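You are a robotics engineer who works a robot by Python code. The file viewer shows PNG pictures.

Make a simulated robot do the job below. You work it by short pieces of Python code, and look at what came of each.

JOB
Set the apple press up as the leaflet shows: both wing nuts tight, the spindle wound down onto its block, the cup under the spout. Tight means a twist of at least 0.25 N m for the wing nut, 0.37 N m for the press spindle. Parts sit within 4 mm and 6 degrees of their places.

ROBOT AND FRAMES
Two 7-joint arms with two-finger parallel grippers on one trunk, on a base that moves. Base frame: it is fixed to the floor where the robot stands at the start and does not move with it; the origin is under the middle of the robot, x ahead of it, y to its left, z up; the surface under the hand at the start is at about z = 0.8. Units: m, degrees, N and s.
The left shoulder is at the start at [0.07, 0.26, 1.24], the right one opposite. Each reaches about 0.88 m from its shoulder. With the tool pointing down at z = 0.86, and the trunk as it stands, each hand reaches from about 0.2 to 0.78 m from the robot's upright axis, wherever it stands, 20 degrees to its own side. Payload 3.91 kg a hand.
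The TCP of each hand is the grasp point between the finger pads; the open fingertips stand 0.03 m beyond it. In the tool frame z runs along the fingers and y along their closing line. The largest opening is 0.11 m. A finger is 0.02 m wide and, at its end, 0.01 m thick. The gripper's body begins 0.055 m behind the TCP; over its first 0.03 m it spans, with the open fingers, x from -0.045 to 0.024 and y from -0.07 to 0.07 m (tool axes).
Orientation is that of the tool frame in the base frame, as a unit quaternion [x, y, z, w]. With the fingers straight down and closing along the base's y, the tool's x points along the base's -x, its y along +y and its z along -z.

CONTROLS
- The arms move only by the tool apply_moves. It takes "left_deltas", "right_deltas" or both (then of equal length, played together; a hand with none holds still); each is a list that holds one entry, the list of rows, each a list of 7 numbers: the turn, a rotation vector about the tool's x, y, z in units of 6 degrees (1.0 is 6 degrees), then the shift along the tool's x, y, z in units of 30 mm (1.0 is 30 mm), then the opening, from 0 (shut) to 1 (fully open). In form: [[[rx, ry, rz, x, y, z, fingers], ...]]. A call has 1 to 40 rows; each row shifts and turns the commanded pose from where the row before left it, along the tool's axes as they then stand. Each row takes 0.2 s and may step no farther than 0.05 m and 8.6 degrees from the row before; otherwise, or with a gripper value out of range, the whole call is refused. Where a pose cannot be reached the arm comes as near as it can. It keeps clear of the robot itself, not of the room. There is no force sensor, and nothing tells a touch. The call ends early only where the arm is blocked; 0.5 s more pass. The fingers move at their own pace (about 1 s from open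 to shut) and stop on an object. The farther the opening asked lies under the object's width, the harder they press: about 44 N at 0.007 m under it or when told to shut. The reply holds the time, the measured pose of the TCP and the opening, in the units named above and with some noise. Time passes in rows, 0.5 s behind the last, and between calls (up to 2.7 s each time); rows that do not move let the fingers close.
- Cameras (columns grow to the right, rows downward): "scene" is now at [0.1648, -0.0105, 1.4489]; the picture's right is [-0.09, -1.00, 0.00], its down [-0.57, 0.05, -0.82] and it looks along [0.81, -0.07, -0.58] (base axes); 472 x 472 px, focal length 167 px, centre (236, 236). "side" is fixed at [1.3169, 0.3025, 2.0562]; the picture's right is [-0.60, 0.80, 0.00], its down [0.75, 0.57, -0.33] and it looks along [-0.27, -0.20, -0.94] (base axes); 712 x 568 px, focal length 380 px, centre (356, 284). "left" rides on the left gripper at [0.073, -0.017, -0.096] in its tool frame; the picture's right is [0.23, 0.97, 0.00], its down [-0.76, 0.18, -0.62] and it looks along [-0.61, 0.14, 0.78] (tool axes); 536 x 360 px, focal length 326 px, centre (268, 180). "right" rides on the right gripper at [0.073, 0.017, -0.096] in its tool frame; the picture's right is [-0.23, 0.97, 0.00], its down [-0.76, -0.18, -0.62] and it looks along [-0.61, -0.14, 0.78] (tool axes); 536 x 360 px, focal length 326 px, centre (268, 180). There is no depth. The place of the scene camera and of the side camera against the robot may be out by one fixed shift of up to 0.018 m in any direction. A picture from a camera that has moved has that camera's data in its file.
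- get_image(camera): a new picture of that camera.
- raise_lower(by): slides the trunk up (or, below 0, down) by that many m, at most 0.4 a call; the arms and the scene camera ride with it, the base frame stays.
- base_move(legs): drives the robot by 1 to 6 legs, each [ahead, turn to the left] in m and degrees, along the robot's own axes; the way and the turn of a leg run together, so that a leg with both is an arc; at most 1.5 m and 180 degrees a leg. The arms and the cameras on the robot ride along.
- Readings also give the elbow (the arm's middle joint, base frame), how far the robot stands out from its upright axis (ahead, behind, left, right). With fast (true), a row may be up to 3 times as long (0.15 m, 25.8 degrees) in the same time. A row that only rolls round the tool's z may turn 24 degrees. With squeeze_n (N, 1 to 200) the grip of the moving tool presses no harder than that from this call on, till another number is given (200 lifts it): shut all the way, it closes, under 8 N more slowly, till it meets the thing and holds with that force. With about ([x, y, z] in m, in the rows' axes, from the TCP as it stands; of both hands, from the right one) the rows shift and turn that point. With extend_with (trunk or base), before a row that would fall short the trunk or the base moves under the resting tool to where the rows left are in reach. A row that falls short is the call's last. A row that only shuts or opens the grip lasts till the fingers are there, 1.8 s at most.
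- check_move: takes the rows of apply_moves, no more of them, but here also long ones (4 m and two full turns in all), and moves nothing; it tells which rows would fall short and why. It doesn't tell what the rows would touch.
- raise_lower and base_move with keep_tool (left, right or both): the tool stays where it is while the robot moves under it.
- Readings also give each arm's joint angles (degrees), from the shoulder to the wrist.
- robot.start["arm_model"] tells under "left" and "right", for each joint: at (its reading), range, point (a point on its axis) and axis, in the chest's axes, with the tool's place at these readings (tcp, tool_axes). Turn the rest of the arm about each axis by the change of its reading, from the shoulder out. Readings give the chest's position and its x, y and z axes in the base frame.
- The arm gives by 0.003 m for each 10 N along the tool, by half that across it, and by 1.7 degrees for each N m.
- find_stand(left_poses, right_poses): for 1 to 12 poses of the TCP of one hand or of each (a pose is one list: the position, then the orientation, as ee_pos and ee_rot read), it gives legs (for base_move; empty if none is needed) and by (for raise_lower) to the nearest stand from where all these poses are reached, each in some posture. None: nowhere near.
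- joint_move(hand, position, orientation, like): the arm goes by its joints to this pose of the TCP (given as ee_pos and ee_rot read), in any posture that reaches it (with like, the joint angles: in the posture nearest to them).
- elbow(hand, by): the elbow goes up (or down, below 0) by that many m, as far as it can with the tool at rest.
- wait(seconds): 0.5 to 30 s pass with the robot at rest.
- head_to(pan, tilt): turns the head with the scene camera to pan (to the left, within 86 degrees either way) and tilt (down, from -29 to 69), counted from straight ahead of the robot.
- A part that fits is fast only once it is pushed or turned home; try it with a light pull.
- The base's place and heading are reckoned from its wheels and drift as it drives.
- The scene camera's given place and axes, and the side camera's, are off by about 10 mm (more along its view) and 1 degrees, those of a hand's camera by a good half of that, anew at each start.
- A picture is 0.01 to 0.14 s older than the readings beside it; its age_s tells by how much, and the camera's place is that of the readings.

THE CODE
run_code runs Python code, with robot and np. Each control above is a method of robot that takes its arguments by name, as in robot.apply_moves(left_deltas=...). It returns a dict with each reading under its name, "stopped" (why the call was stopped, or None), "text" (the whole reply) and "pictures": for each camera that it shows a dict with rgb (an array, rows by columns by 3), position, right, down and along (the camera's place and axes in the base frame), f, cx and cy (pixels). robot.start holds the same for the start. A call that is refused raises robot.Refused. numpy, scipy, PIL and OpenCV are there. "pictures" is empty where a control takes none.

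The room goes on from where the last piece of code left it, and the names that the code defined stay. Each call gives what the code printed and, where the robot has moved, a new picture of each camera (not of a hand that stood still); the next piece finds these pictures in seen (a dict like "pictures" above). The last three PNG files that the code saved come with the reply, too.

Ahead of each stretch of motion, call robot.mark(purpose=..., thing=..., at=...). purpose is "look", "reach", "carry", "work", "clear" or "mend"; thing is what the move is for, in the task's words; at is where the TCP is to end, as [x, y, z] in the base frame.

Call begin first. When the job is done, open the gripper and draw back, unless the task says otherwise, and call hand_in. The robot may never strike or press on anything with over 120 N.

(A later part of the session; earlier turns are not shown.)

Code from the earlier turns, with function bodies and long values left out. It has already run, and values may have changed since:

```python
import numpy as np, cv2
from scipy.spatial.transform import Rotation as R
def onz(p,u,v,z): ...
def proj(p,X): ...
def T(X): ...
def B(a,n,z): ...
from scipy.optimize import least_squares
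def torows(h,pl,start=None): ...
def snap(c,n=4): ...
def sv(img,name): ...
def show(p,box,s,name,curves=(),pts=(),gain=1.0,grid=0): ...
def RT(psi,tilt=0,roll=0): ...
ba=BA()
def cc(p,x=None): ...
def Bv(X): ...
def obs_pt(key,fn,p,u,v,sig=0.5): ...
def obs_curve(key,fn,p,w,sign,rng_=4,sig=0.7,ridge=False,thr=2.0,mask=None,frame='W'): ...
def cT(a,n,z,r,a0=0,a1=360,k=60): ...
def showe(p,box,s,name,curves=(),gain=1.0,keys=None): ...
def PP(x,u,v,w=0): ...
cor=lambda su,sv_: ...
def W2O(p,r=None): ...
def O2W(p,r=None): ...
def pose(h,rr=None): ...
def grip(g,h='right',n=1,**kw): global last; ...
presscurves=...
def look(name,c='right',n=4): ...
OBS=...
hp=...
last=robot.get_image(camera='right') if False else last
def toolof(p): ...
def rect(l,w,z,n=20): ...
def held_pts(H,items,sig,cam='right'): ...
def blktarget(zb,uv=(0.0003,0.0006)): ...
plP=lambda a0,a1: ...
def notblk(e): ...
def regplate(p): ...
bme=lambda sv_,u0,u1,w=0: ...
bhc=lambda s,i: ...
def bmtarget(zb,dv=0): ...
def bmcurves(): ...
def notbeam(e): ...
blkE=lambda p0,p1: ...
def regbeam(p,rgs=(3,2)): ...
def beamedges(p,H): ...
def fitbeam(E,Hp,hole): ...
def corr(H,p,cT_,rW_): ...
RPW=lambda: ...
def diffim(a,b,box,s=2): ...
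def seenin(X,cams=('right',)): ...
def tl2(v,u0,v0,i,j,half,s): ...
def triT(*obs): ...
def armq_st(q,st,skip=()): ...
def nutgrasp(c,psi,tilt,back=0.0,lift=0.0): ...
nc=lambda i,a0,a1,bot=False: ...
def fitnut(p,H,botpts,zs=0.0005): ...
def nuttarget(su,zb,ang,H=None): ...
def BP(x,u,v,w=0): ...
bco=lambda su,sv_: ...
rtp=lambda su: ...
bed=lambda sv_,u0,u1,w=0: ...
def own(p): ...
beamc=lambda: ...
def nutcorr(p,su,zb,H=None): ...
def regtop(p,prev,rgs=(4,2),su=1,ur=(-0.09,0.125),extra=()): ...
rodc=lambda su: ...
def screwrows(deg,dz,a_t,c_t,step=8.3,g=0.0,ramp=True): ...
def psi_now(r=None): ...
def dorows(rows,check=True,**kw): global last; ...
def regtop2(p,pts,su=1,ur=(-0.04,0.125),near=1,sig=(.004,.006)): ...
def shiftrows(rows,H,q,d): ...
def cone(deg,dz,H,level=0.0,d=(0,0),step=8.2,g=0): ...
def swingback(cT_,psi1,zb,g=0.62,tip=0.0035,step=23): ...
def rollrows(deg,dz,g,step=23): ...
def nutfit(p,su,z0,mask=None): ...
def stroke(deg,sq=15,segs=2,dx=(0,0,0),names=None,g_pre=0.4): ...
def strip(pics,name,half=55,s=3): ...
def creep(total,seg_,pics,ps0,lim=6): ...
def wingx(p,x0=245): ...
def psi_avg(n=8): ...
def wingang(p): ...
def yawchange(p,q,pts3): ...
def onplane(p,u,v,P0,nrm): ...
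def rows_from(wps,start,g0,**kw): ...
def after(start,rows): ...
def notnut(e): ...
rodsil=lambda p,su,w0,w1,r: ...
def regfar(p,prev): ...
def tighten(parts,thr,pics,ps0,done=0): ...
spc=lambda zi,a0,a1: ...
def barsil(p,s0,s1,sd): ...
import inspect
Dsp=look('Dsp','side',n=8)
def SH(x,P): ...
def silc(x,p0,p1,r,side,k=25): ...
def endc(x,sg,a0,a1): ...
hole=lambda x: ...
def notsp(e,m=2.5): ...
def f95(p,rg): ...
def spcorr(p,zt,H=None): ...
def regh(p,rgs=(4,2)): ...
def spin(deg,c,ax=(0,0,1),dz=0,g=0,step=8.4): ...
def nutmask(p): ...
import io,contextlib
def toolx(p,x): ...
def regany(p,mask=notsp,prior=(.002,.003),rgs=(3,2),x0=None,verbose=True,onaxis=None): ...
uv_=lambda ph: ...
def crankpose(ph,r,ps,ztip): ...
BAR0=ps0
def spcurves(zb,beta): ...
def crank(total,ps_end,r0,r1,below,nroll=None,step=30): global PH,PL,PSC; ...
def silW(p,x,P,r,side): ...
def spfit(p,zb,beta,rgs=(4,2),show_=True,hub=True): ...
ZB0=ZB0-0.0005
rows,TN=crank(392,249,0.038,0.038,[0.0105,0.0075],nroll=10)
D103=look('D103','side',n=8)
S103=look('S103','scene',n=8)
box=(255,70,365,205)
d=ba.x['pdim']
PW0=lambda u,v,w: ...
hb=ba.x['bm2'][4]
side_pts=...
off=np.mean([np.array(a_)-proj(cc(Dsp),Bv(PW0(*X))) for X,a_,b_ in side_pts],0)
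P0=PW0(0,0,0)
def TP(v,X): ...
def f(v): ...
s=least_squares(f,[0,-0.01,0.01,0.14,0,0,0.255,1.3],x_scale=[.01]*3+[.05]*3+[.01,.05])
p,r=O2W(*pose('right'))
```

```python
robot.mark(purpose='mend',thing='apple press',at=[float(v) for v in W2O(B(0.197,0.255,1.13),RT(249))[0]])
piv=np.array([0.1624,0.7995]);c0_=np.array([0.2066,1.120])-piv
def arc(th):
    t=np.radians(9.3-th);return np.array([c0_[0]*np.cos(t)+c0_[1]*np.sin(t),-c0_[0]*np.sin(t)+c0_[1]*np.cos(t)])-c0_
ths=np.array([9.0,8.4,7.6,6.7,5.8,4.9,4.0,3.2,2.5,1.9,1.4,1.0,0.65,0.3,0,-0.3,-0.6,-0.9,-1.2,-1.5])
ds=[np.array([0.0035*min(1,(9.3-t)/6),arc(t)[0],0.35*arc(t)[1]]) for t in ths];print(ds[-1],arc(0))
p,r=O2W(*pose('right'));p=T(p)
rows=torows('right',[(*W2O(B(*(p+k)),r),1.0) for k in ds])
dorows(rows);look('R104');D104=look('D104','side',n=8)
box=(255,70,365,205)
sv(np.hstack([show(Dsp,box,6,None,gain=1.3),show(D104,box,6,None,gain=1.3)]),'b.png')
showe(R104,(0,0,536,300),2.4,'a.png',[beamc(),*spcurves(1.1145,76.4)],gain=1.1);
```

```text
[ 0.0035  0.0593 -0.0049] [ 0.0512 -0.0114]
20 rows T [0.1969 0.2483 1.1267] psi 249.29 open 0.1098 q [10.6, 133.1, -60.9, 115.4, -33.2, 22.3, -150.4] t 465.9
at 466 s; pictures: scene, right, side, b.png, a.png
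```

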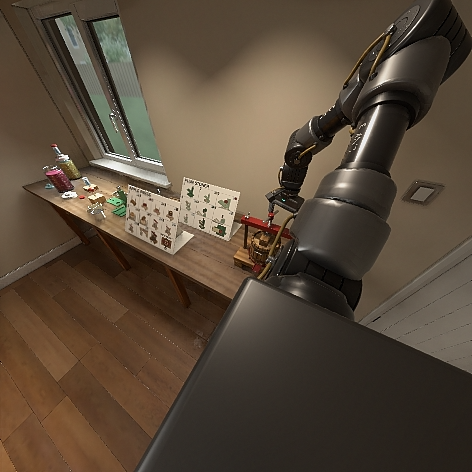

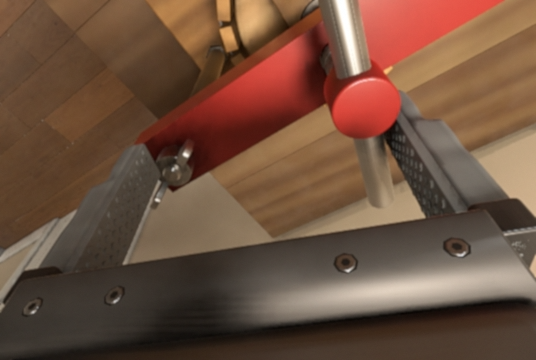

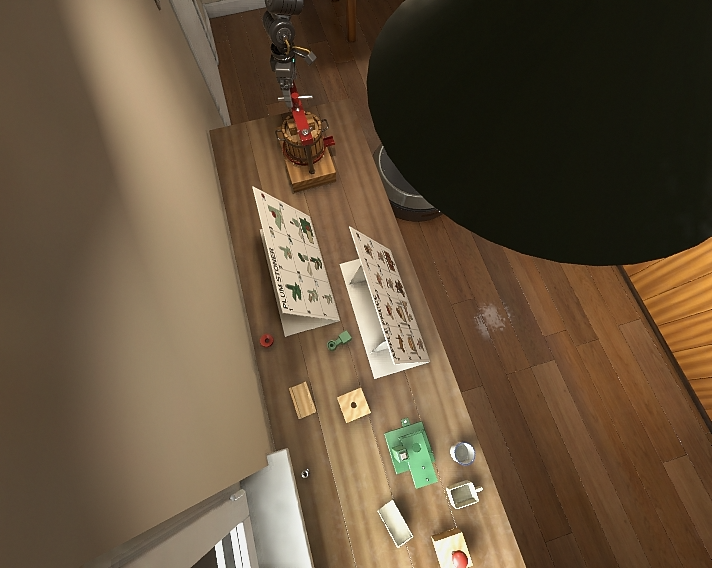

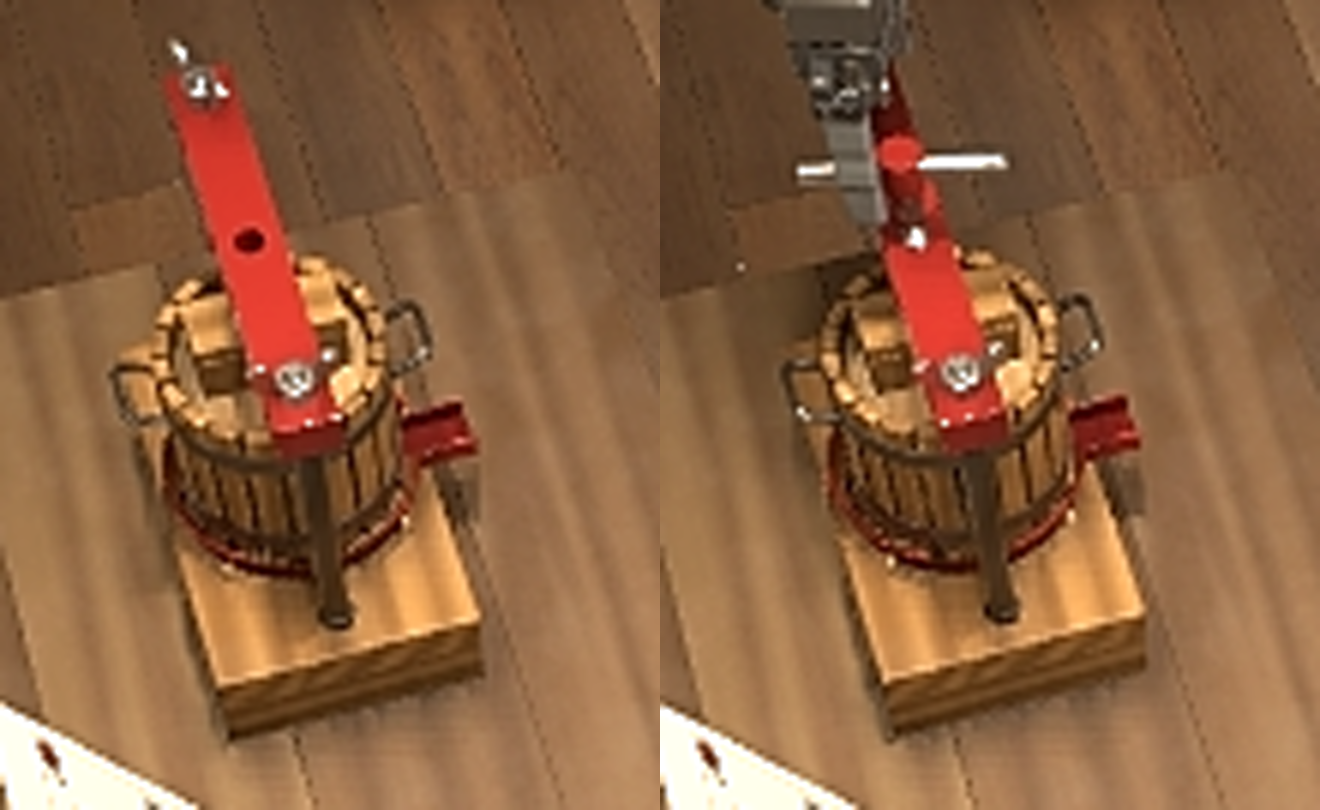

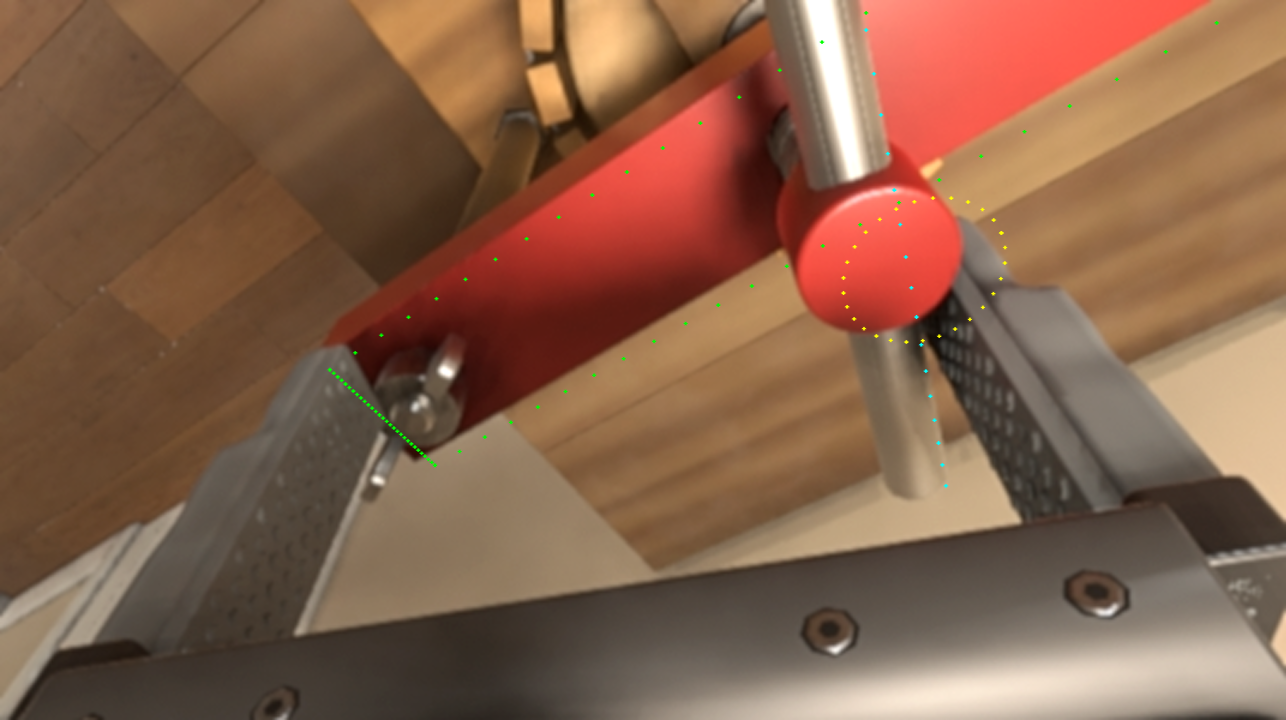

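```python
PRESS_OLD=ba.x['press'].copy()
# shift of board and beam in the side picture
g0=cv2.cvtColor(Dsp['rgb'],cv2.COLOR_RGB2GRAY);g1=cv2.cvtColor(D104['rgb'],cv2.COLOR_RGB2GRAY)
X=[(d[1],d[2],0),(d[1],-d[2],0),(0.1083,0,0),(0,-0.11,0.005),(0.1083,0,0.2154),(0.1306,0,hb),(0,-0.09,0.13),(0,0.09,0.13)]
uv=np.array([proj(cc(Dsp),Bv(PW0(*x_)))+off for x_ in X],np.float32);u1,st_,er=cv2.calcOpticalFlowPyrLK(g0,g1,uv,None,winSize=(9,9),maxLevel=1)
for x_,a_,b_ in zip(X,uv,u1):
    P=PW0(*x_);J=np.stack([(proj(cc(Dsp),Bv(P+e))-proj(cc(Dsp),Bv(P)))/1e-3 for e in np.eye(3)[:2]*1e-3],1);print(np.round(x_,3),(np.linalg.solve(J,b_-a_)*1e3).round(1))
ba.x['press'][:2]+=[-0.0035,-0.003]
zb,be=spfit(R104,1.1145,76.4)
```

```text
[0.134 0.084 0.   ] [-2.  -3.7]
[ 0.134 -0.084  0.   ] [-3.1 -3.8]
[0.108 0.    0.   ] [-3.3 -4.5]
[ 0.    -0.11   0.005] [-3.5 -3.6]
[0.108 0.    0.215] [-3.1 -4.2]
[0.131 0.    0.198] [-3.6 -2. ]
[ 0.   -0.09  0.13] [-2.8 -6.5]
[0.   0.09 0.13] [ 15.3 -27.4]
R104 hole in tool [0.0212 0.0453 0.0586] tool [0.1951 0.2498 1.1249] tilt [-0.01  0.07]
rms {'be-10@R104': 1.0, 'bn-1@R104': 0.2, 'be10@R104': 0.2, 'be11@R104': 0.2, 'be-11@R104': 2.3, 'bhc@R104': 1.6, 'ht@R104': 1.2, 'br1-1@R104': 0.8, 'br-11@R104': 0.9, 'br-1-1@R104': 1.1}
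sR104 [1.1152 1.2972] +- [0.0004 0.0022]
vR104 [ 0.0008  0.0001  0.0011 -0.0037 -0.0029  0.0035] +- [0.0004 0.0005 0.0004 0.0023 0.0021 0.0014]
hub top 1.1264872726737714 bar 74.32481269268133 tool [0.1954 0.2495 1.1252] reading [0.1969 0.2483 1.1267]
at 466 s; pictures: a.png
```

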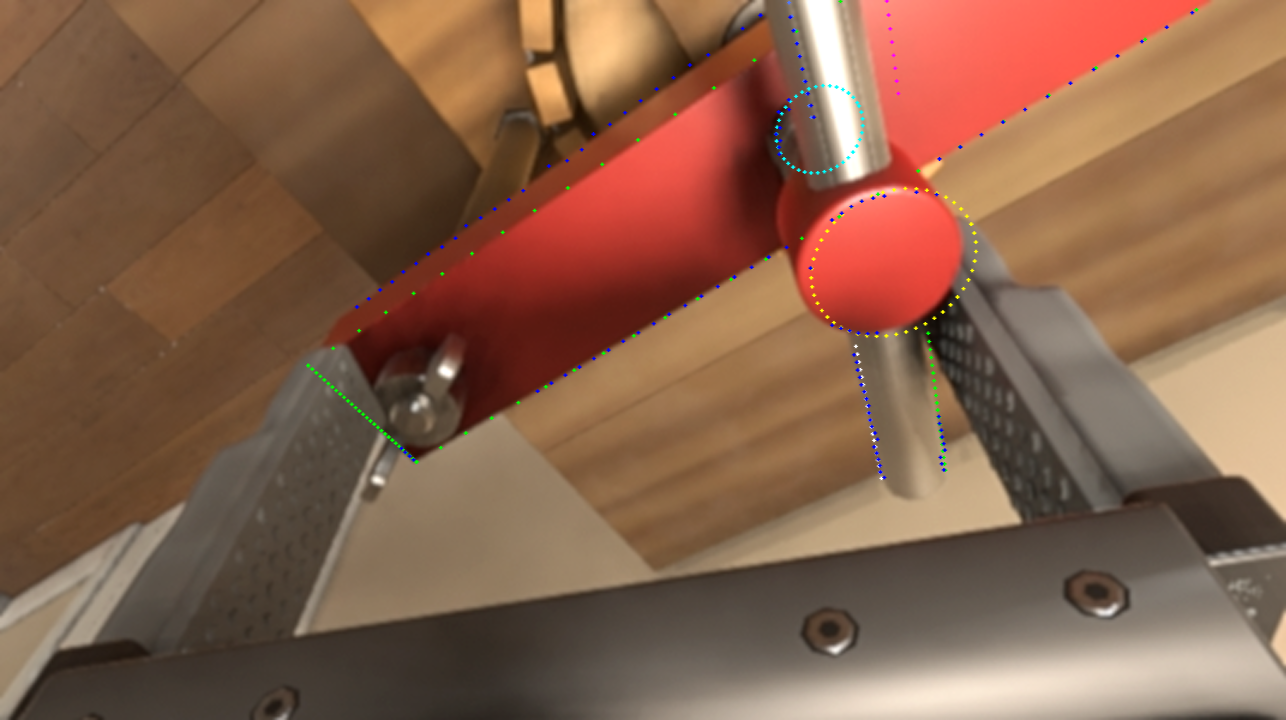

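```python
def spfit2(p,zb,beta,xy=(0,0),rgs=(3,2),man=None,x0=None,show_=True):
    nm='s'+p['name'];ba.add(nm,[zb,np.radians(beta),*xy],[.002,.1,.0015,.0015])
    cen=lambda x:np.r_[BP(x,0,0)[:2]+x[nm][2:4],x[nm][0]];ud=lambda x:uv_(np.degrees(x[nm][1]))
    cv={'ht':lambda x:cT(*cen(x)[:2],x[nm][0]+0.0113,0.0115,k=50)}
    for sg in(1,-1):
        for sd in(1,-1): cv[f'br{sg}{sd}']=lambda x,sg=sg,sd=sd:silW(p,x,cen(x)+np.outer(sg*np.linspace(0.02,0.052,20),ud(x)),0.0059,sd)
    def hull():
        c=cen(ba.x);u=ud(ba.x);P1=np.vstack([c+sg*0.056*u+0.007*np.array(d) for sg in(1,-1) for d in((0,0,1),(0,0,-1),np.cross(u,[0,0,1]),-np.cross(u,[0,0,1]))]);P2=np.vstack([cT(*c[:2],c[2]+0.0113,0.012,k=16),cT(*c[:2],c[2]-0.011,0.012,k=16)]);P3=np.vstack([cT(*c[:2],c[2],0.008,k=16),cT(*c[:2],1.0667,0.008,k=16)])
        hs=[cv2.convexHull(proj(cc(p),Bv(P)).astype(np.float32)) for P in(P1,P2,P3)]
        return lambda e,idx=(0,1,2):np.array([all(cv2.pointPolygonTest(hs[i],(float(a),float(b)),True)<-2 for i in idx) for a,b in e])
    mk=hull();regany(p,mask=mk,rgs=(4,3,2),verbose=False,x0=x0)
    if man:
        for i,(fn,u,v) in enumerate(man): obs_pt(f'man{i}',(lambda x,fn=fn:cen(x)+[0,0,0.0113] if fn=='hub' else cen(x)+fn*0.0552*ud(x)),p,u,v,1.5)
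        ba.solve([nm],own(p),verbose=False)
    for rg in rgs:
      with contextlib.redirect_stdout(io.StringIO()):
        mk=hull()
        for k,f in cv.items():
            if k=='ht': obs_curve(k,f,p,[1,-0.5,-0.5],0,rg,thr=1)
            else: obs_curve(k,f,p,[1,1,1],0,rg,mask=lambda e:mk(e,(1,)))
      ba.solve([nm,'v'+p['name']],own(p),verbose=rg==rgs[-1])
    ba.p(nm,'v'+p['name']);tl=toolof(p);c=cen(ba.x)
    print('hub top',ba.x[nm][0]+0.0113,'bar',np.degrees(ba.x[nm][1])%180,'tool',T(tl[0]),'reading',T(O2W(*pose('right'))[0]),'bar centre in tool',tl[1].inv().apply(B(*c)-tl[0]),'psi',psi_now(tl[1]))
    if show_: showe(p,(0,0,536,300),2.4,'a.png',[beamc(),hole(ba.x),*[f(ba.x) for f in cv.values()]],gain=1.1)
    return c,np.degrees(ba.x[nm][1])
ba.x['press'][:2]=PRESS_OLD[:2]+[-0.003,-0.004]
cS,be=spfit2(R104,1.114,76,xy=(-0.001,0),man=[('hub',366.7,108.3),(-1,381,201)])
```

```text
R104 hole in tool [0.0213 0.0454 0.0584] tool [0.1955 0.2489 1.1247] tilt [-0.02  0.09]
rms {'be-10@R104': 1.0, 'be-11@R104': 1.9, 'bn-1@R104': 0.1, 'be10@R104': 0.3, 'be11@R104': 0.3, 'man0@R104': 0.6, 'man1@R104': 0.8, 'ht@R104': 0.6, 'br11@R104': 1.0, 'br1-1@R104': 0.7, 'br-11@R104': 0.7, 'br-1-1@R104': 0.3}
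sR104 [ 1.1146  1.341  -0.0017 -0.0011] +- [0.0007 0.0022 0.0006 0.0004]
vR104 [ 0.0008 -0.0003  0.0012 -0.0007 -0.0044  0.0026] +- [0.0006 0.0005 0.0007 0.0027 0.0026 0.0015]
hub top 1.1259123561200755 bar 76.83381787235764 tool [0.1956 0.2489 1.1247] reading [0.1969 0.2483 1.1267] bar centre in tool [0.0219 0.0434 0.0101] psi 249.08401620974377
at 466 s; pictures: a.png
```

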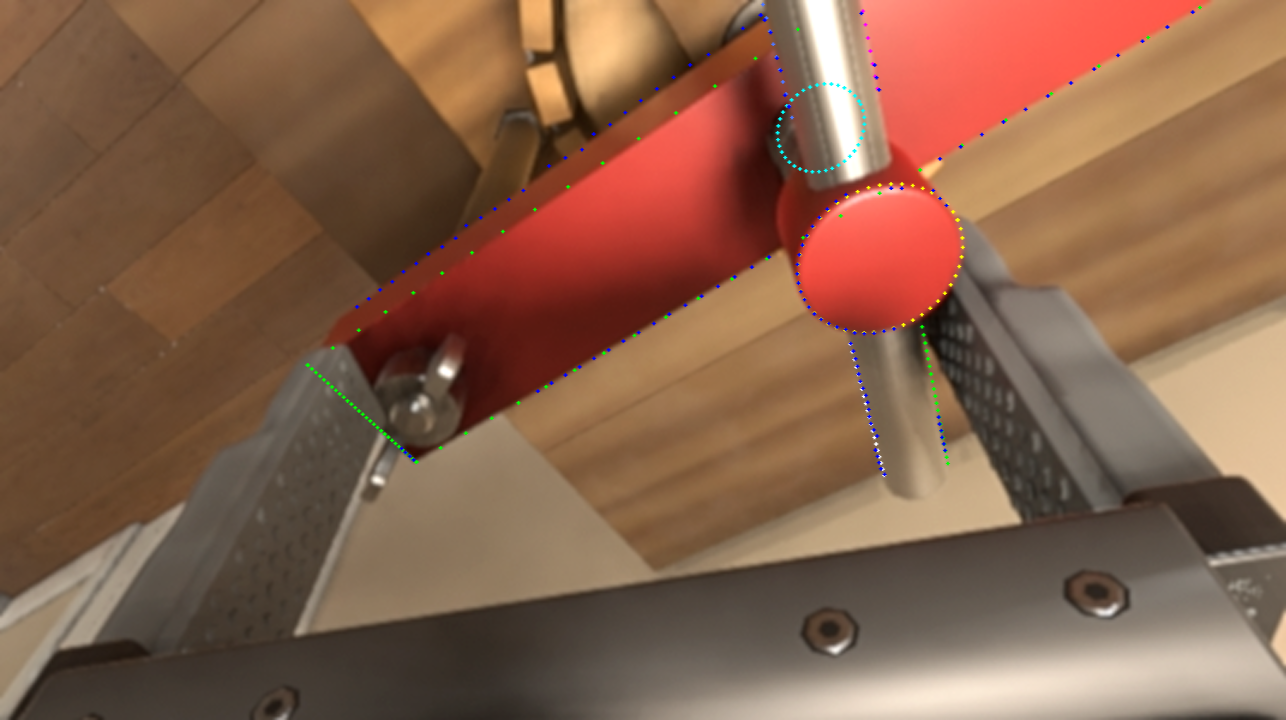

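```python
tl=toolof(R104);tgt=cS+[0,0,0.0113+0.0075]
robot.mark(purpose='reach',thing='press spindle',at=[float(v) for v in W2O(B(*tgt),RT(256.8))[0]])
dT=tgt-T(tl[0]);q=RT(256.8)*tl[1].inv();print(dT,q.as_rotvec(degrees=True))
p,r=O2W(*pose('right'));p=T(p)
ss=[0.08,0.28,0.55,0.8,0.95,1.0];gs=[1,1,1,0.8,0.55,0.42];zs=[0.4,0.9,1,1,1,1]
rows=torows('right',[(*W2O(B(*(p+dT*[s,s,z])),R.from_rotvec(q.as_rotvec()*s)*r),g) for s,g,z in zip(ss,gs,zs)])
dorows(rows);look('R105');cS,be=spfit2(R105,1.1146,76.8,xy=(-0.001,-0.001),x0=ba.x['vR104'])
```

```text
[ 0.0483 -0.005   0.0087] [-0.0598 -0.0917  7.716 ]
6 rows T [0.2457 0.2432 1.1346] psi 257.11 open 0.0464 q [3.9, 132.2, -50.6, 113.1, -34.8, 23.9, -153.0] t 467.5
R105 hole in tool [-0.0019  0.0002  0.0675] tool [0.2458 0.2429 1.1339] tilt [ 0.22 -0.11]
rms {'be-10@R105': 0.6, 'be-11@R105': 1.6, 'bn-1@R105': 0.7, 'be10@R105': 1.1, 'be11@R105': 0.4, 'ht@R105': 0.7, 'br11@R105': 0.8, 'br1-1@R105': 0.5, 'br-11@R105': 0.7, 'br-1-1@R105': 0.1}
sR105 [ 1.1157  1.3392  0.0001 -0.0019] +- [0.0007 0.0019 0.0007 0.0005]
vR105 [ 0.0001 -0.0007 -0.0015  0.0027 -0.0016  0.003 ] +- [0.0008 0.0006 0.0007 0.0027 0.0024 0.0015]
hub top 1.1269780524857613 bar 76.7316794503864 tool [0.2453 0.2431 1.1335] reading [0.2457 0.2432 1.1346] bar centre in tool [0.0001 0.0004 0.0178] psi 256.92225299506646
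at 468 s; pictures: scene, right, side, a.png
```

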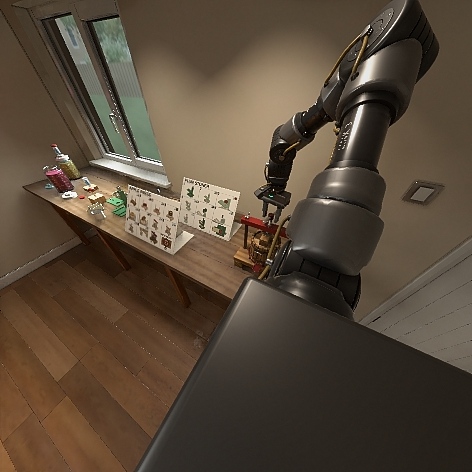

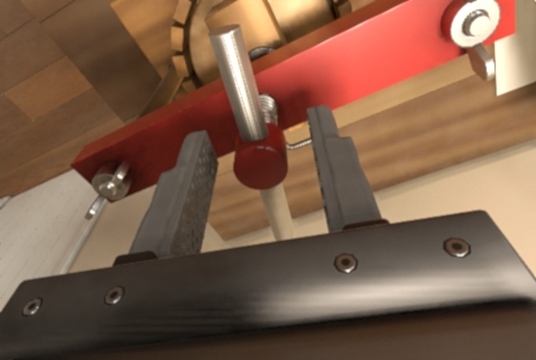

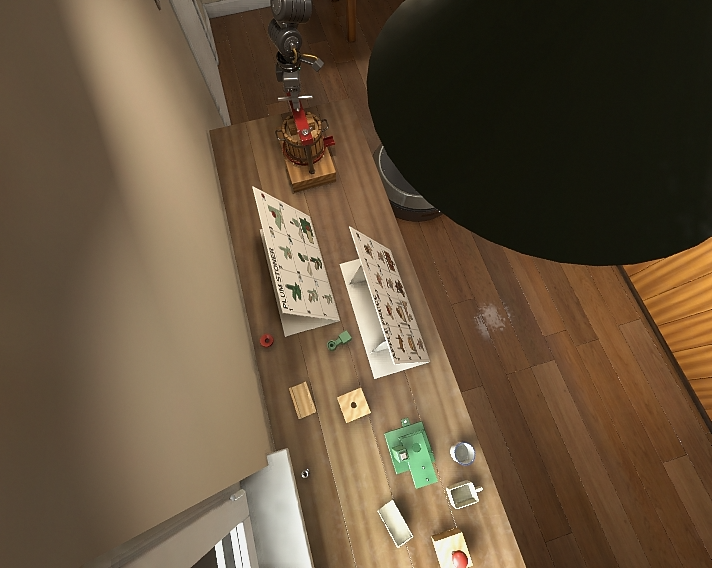

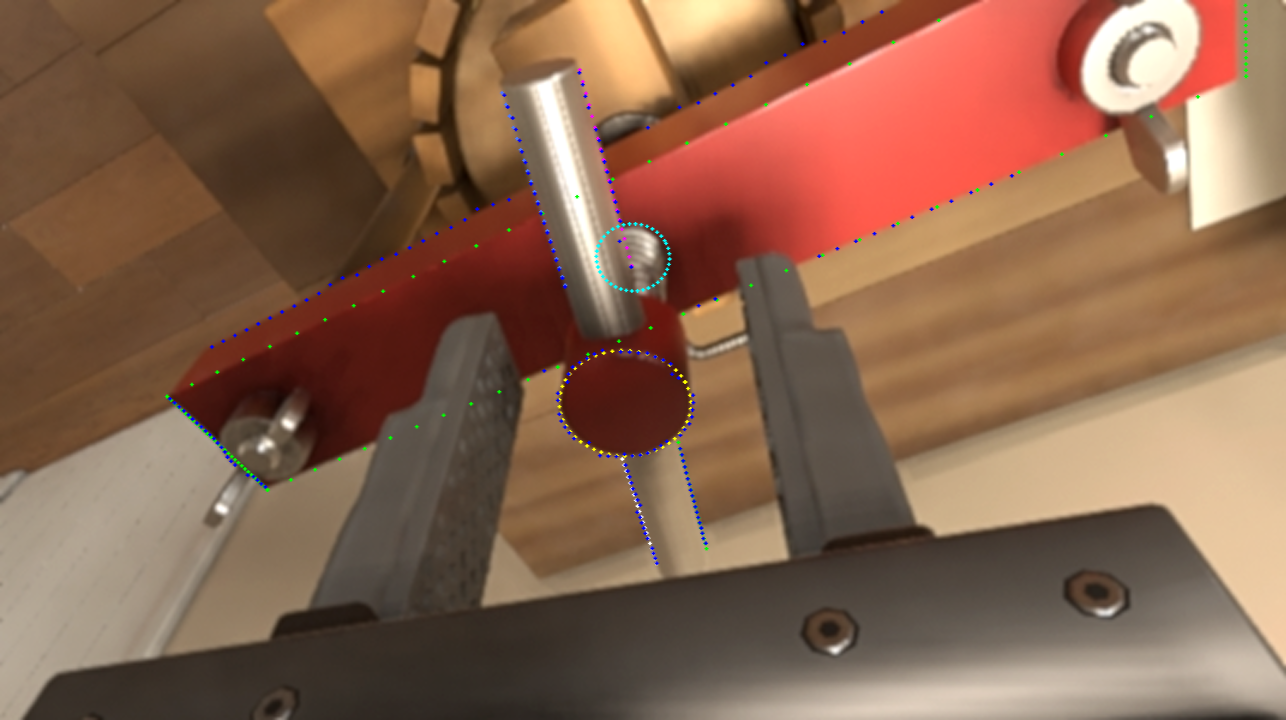

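```python
robot.mark(purpose='work',thing='press spindle',at=[float(v) for v in O2W(*pose('right'))[0]*0+pose('right')[0]])
dorows([[0,0,0,0,0.0006/0.03,0,0.33]]);grip(0,squeeze_n=200);O0=last['right_opening']
def psi_avg(n=5):
    v=[]
    for i in range(n):
        g=robot.get_image(camera='right')
        if 'right_ee_rot' in g: v.append(psi_now(O2W(g['right_ee_pos'],R.from_quat(g['right_ee_rot']))[1]))
    return np.mean(v) if v else psi_now()
look('R106');ps0=psi_now();print('ps0',ps0,psi_avg());PITCH=0.008;done=0
dorows(rollrows(6,-PITCH*6/360,0));done+=6;print('lag',round(psi_now()-(ps0-done),2));look('R107')
sv(np.hstack([show(R106,(60,0,400,250),2,None),show(R107,(60,0,400,250),2,None)]),'a.png')
```

```text
1 rows T [0.2455 0.2429 1.1353] psi 257.21 open 0.0364 q [3.9, 132.3, -50.5, 113.1, -34.8, 24.1, -153.1] t 468.1
opening 0.0232 stopped None T [0.245  0.2433 1.1354]
ps0 257.02013861812145 257.02013861812145
1 rows T [0.2453 0.2424 1.1351] psi 251.89 open 0.0233 q [4.1, 132.0, -50.0, 113.1, -35.8, 24.0, -147.8] t 469.3
lag 0.87
at 469 s; pictures: scene, right, side, a.png
```

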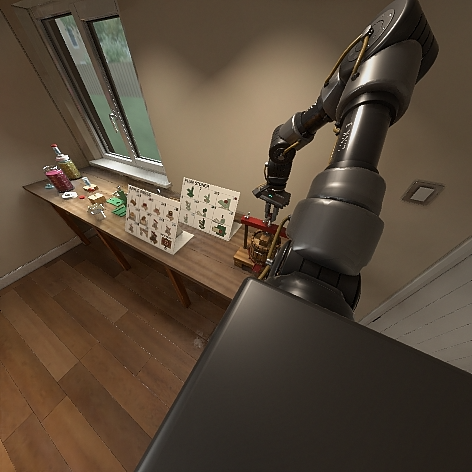

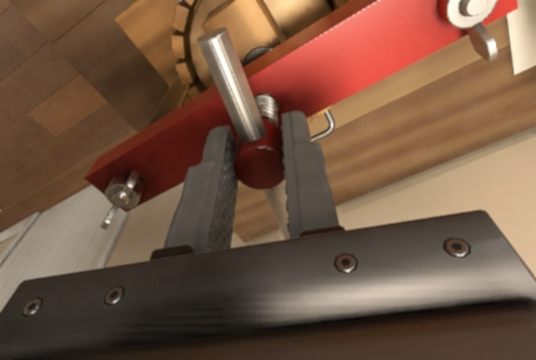

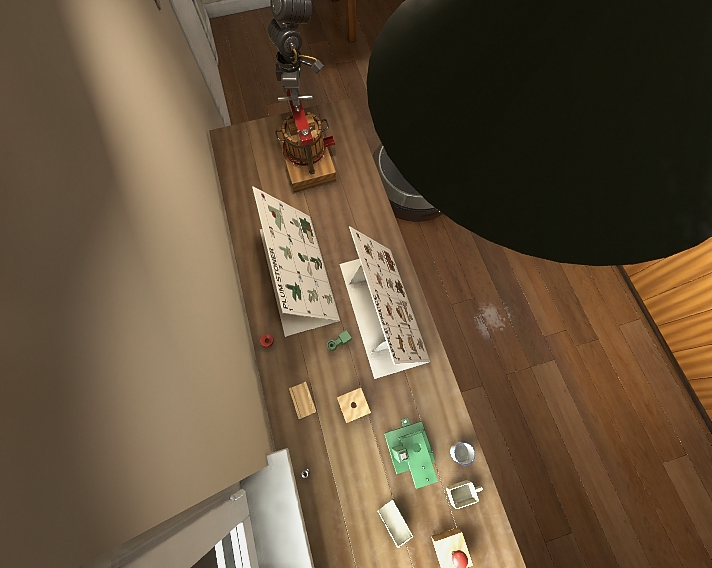

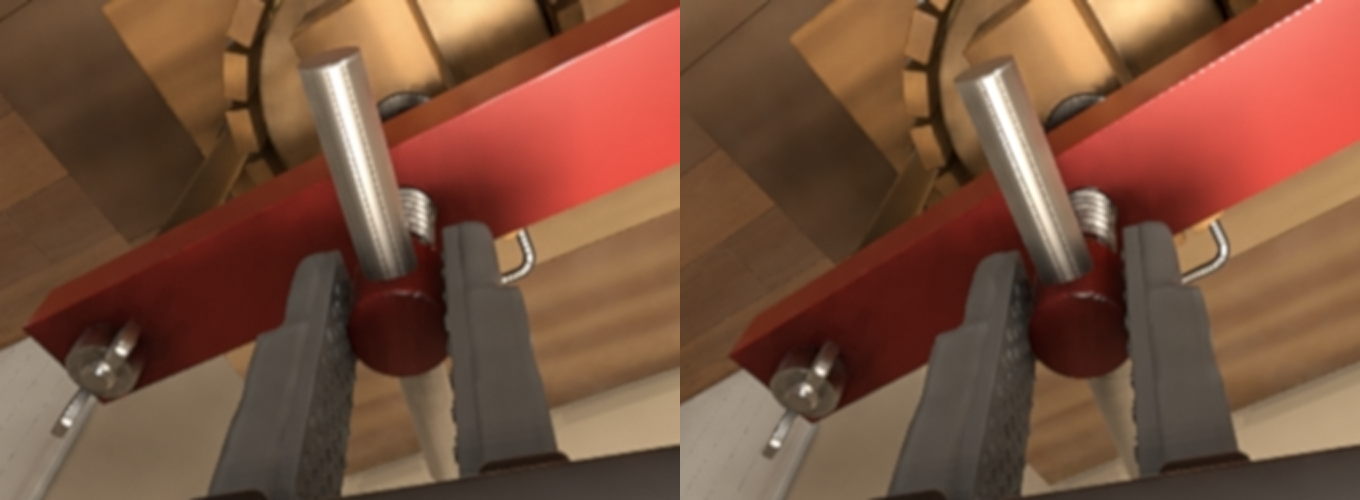

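```python
c6,b6=spfit2(R106,1.1155,76.8,xy=(0,-0.0015),x0=ba.x['vR105'],show_=False)
c7,b7=spfit2(R107,1.1155,76.5,xy=(0,-0.0015),x0=ba.x['vR106'])
print(b6,b7)
```

```text
R106 hole in tool [-0.0021  0.0001  0.0688] tool [0.2459 0.2427 1.1351] tilt [ 0.22 -0.11]
rms {'be-10@R106': 0.7, 'be-11@R106': 1.5, 'bn-1@R106': 0.8, 'be10@R106': 0.5, 'be11@R106': 0.4, 'bn1@R106': 0.1, 'ht@R106': 1.1, 'br11@R106': 0.8, 'br1-1@R106': 0.6, 'br-11@R106': 0.7}
sR106 [ 1.116   1.3419  0.0007 -0.0019] +- [0.0007 0.0022 0.0004 0.0005]
vR106 [-0.0002  0.     -0.0009  0.0021 -0.0015  0.0026] +- [0.0007 0.0006 0.0002 0.0026 0.0025 0.0014]
hub top 1.1272534522262307 bar 76.88296475535269 tool [0.246  0.2427 1.1351] reading [0.2453 0.2424 1.1351] bar centre in tool [-0.0003  0.0004  0.0192] psi 257.0321104001567
R107 hole in tool [-0.0025 -0.0002  0.0686] tool [0.2468 0.2425 1.1349] tilt [ 0.04 -0.28]
rms {'be-10@R107': 0.7, 'be-11@R107': 1.4, 'bn-1@R107': 0.8, 'be11@R107': 0.3, 'bn1@R107': 0.5, 'ht@R107': 0.8, 'br11@R107': 0.5, 'br1-1@R107': 0.5, 'br-11@R107': 1.4}
sR107 [ 1.116   1.3386  0.0012 -0.0016] +- [0.0007 0.0024 0.0005 0.0005]
vR107 [ 0.0009 -0.0012 -0.0002  0.0013 -0.0019  0.0021] +- [0.0007 0.0006 0.0003 0.0026 0.0025 0.0015]
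hub top 1.127334250603675 bar 76.69843292833349 tool [0.2467 0.2426 1.1349] reading [0.2453 0.2424 1.1351] bar centre in tool [-0.0007  0.0004  0.0189] psi 251.73186591765636
76.88296475535269 76.69843292833349
at 469 s; pictures: a.png
```

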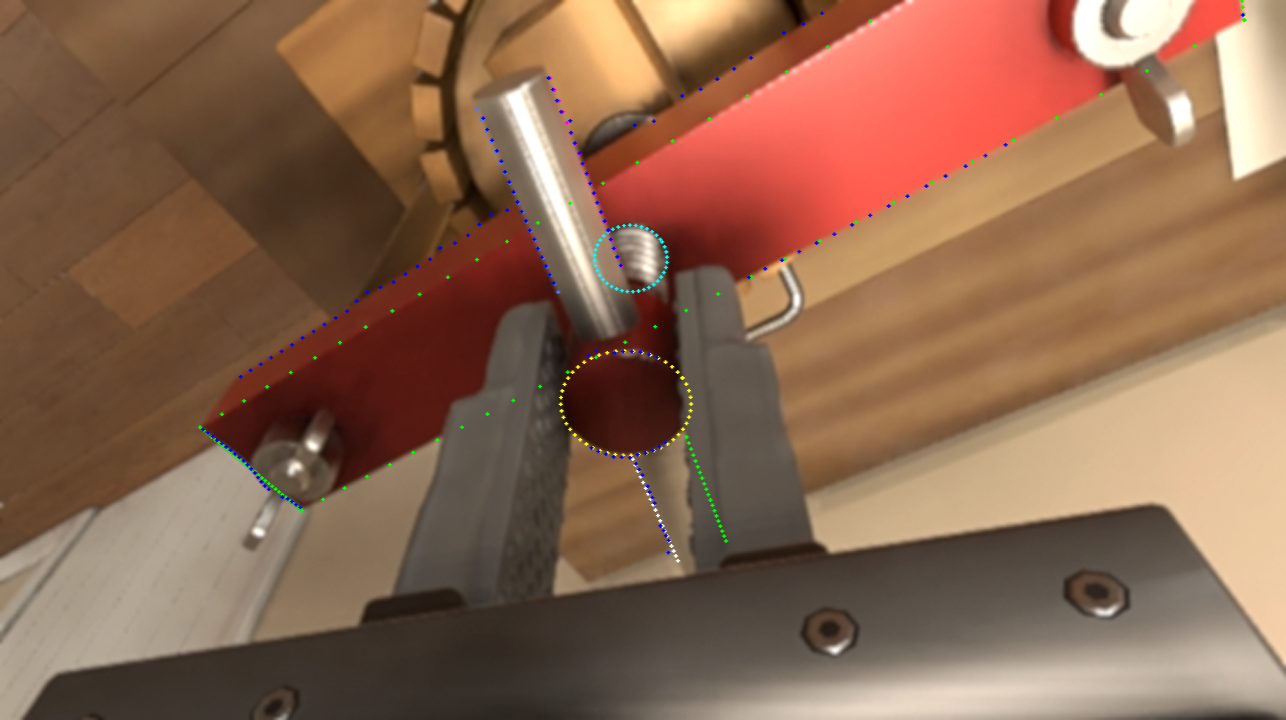

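```python
pics=[R107]
for dd in (9,7,3,3,3):
    dorows(rollrows(dd,0,0));done+=dd;lag=psi_now()-(ps0-done);print('  done',done,'lag',round(lag,2));pics.append(snap('right',2))
    if lag>1.08 or last['right_opening']>O0+0.0008: break
look('R108');c8,b8=spfit2(R108,1.1155,76.5,xy=(0.001,-0.0015),x0=ba.x['vR107'])
sv(np.hstack([show(p_,(170,10,350,250),2,None) for p_ in pics]),'b.png')
```

```text
1 rows T [0.2445 0.2423 1.1364] psi 242.99 open 0.0233 q [4.9, 131.4, -49.8, 112.7, -37.0, 24.2, -139.4] t 469.8
  done 15 lag 0.97
1 rows T [0.2461 0.2413 1.1362] psi 235.84 open 0.0232 q [5.5, 131.0, -49.4, 112.7, -38.0, 24.0, -132.4] t 470.4
  done 22 lag 0.81
1 rows T [0.2457 0.2415 1.1363] psi 233.36 open 0.0233 q [5.8, 130.9, -49.4, 112.7, -38.4, 24.0, -130.1] t 471.0
  done 25 lag 1.34
R108 hole in tool [0.0004 0.0023 0.0659] tool [0.2438 0.2438 1.1322] tilt [-0.03 -0.28]
rms {'be-10@R108': 0.9, 'be-11@R108': 1.6, 'bn-1@R108': 1.1, 'be11@R108': 0.4, 'ht@R108': 1.5, 'br11@R108': 1.6, 'br1-1@R108': 0.5}
sR108 [1.1146 1.3182 0.0007 0.0007] +- [0.0009 0.0065 0.0009 0.0005]
vR108 [ 0.0003 -0.001   0.0031 -0.0009 -0.0028  0.004 ] +- [0.0007 0.0007 0.0009 0.0026 0.0025 0.0019]
hub top 1.1259180404347575 bar 75.52944121490358 tool [0.2442 0.2437 1.1325] reading [0.2457 0.2415 1.1363] bar centre in tool [-0.0003  0.0029  0.0179] psi 233.06662893959347
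at 471 s; pictures: scene, right, side, a.png, b.png
```

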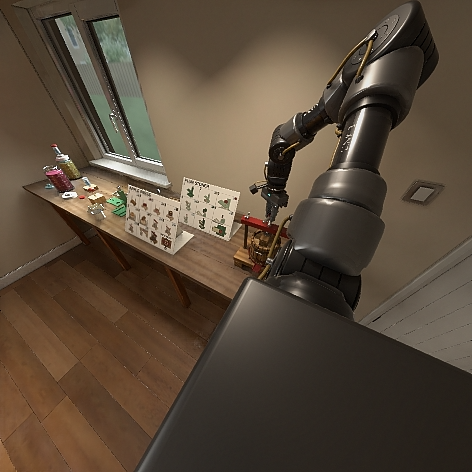

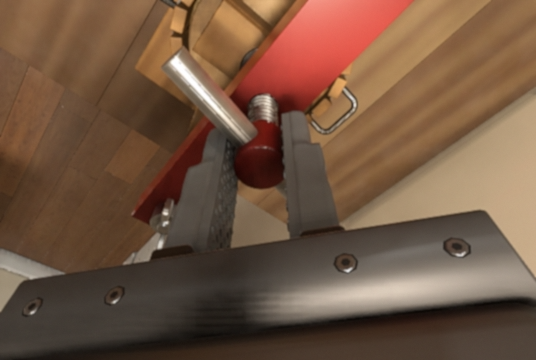

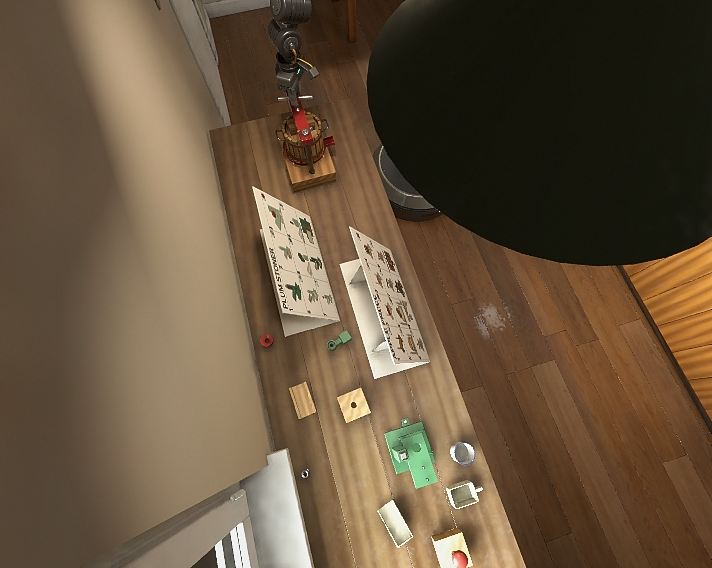

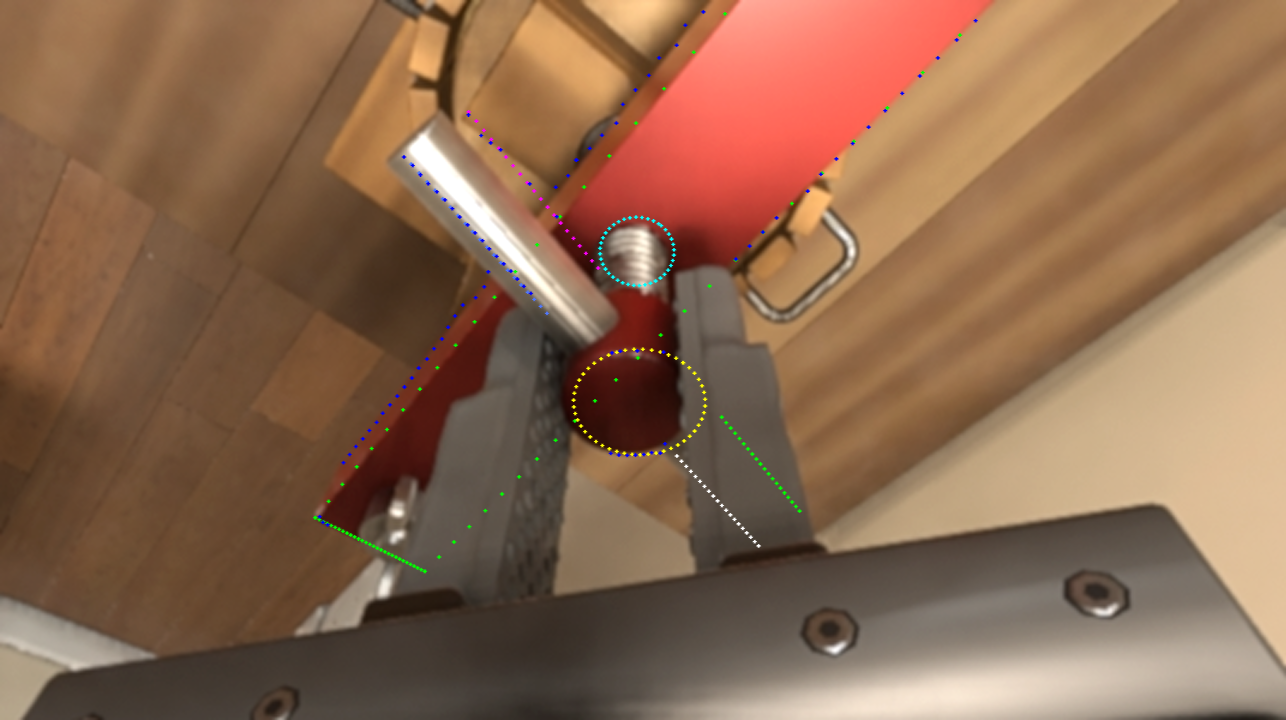

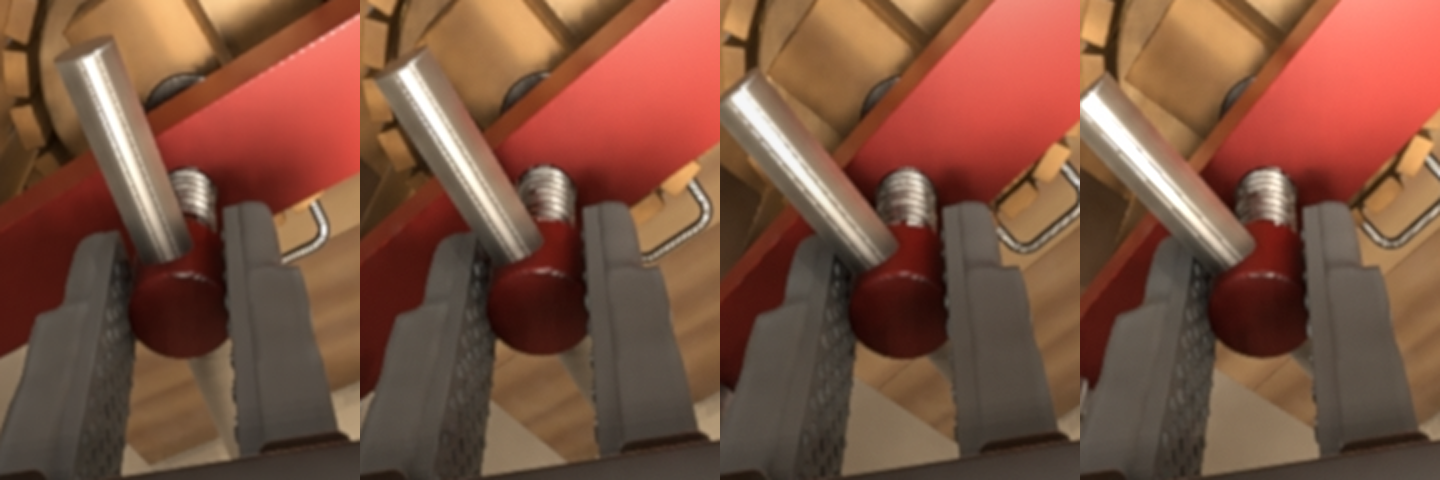

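```python
robot.mark(purpose='clear',thing='press spindle',at=[float(v) for v in W2O(B(0.245,0.243,1.18),RT(233))[0]])
psa=psi_now();grip(0.5);print('spring-back',psa-psi_now());look('R109')
pts=np.array([PP(ba.x,-d[1],-d[2],0),bco(-1,-1)(ba.x),PP(ba.x,0.022,0.088,0.125),PP(ba.x,0.0,0.066,0.14),PP(ba.x,-0.06,-0.025,0.14)])
g0=hp(cv2.cvtColor(R108['rgb'],cv2.COLOR_RGB2GRAY));m=np.zeros(g0.shape,np.uint8);m[8:130,8:160]=1;m[8:135,310:528]=1
fp=cv2.goodFeaturesToTrack(cv2.cvtColor(R108['rgb'],cv2.COLOR_RGB2GRAY),30,0.02,8,mask=m)[:,0]
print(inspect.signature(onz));print(proj(cc(R108),Bv(pts)));yawchange(R108,R109,pts)
c9,b9=spfit2(R109,1.1148,75.5,xy=(0,-0.001),x0=ba.x['vR107'])
```

```text
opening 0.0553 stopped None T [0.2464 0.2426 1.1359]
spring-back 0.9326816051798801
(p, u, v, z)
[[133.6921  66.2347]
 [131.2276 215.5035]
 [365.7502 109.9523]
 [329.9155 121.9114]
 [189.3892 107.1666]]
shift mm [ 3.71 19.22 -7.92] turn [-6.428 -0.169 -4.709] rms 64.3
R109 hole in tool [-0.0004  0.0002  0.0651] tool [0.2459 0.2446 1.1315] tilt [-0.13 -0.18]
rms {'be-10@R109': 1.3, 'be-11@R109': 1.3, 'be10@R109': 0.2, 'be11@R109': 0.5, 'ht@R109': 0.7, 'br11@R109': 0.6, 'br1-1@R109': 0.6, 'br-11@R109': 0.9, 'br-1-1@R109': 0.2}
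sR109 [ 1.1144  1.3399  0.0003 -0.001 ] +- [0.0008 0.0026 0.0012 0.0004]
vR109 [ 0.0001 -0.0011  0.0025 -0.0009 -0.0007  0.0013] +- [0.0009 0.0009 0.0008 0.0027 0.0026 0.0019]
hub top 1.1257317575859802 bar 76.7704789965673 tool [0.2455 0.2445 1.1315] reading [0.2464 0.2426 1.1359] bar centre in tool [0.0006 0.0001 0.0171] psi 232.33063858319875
at 472 s; pictures: scene, right, side, a.png
```

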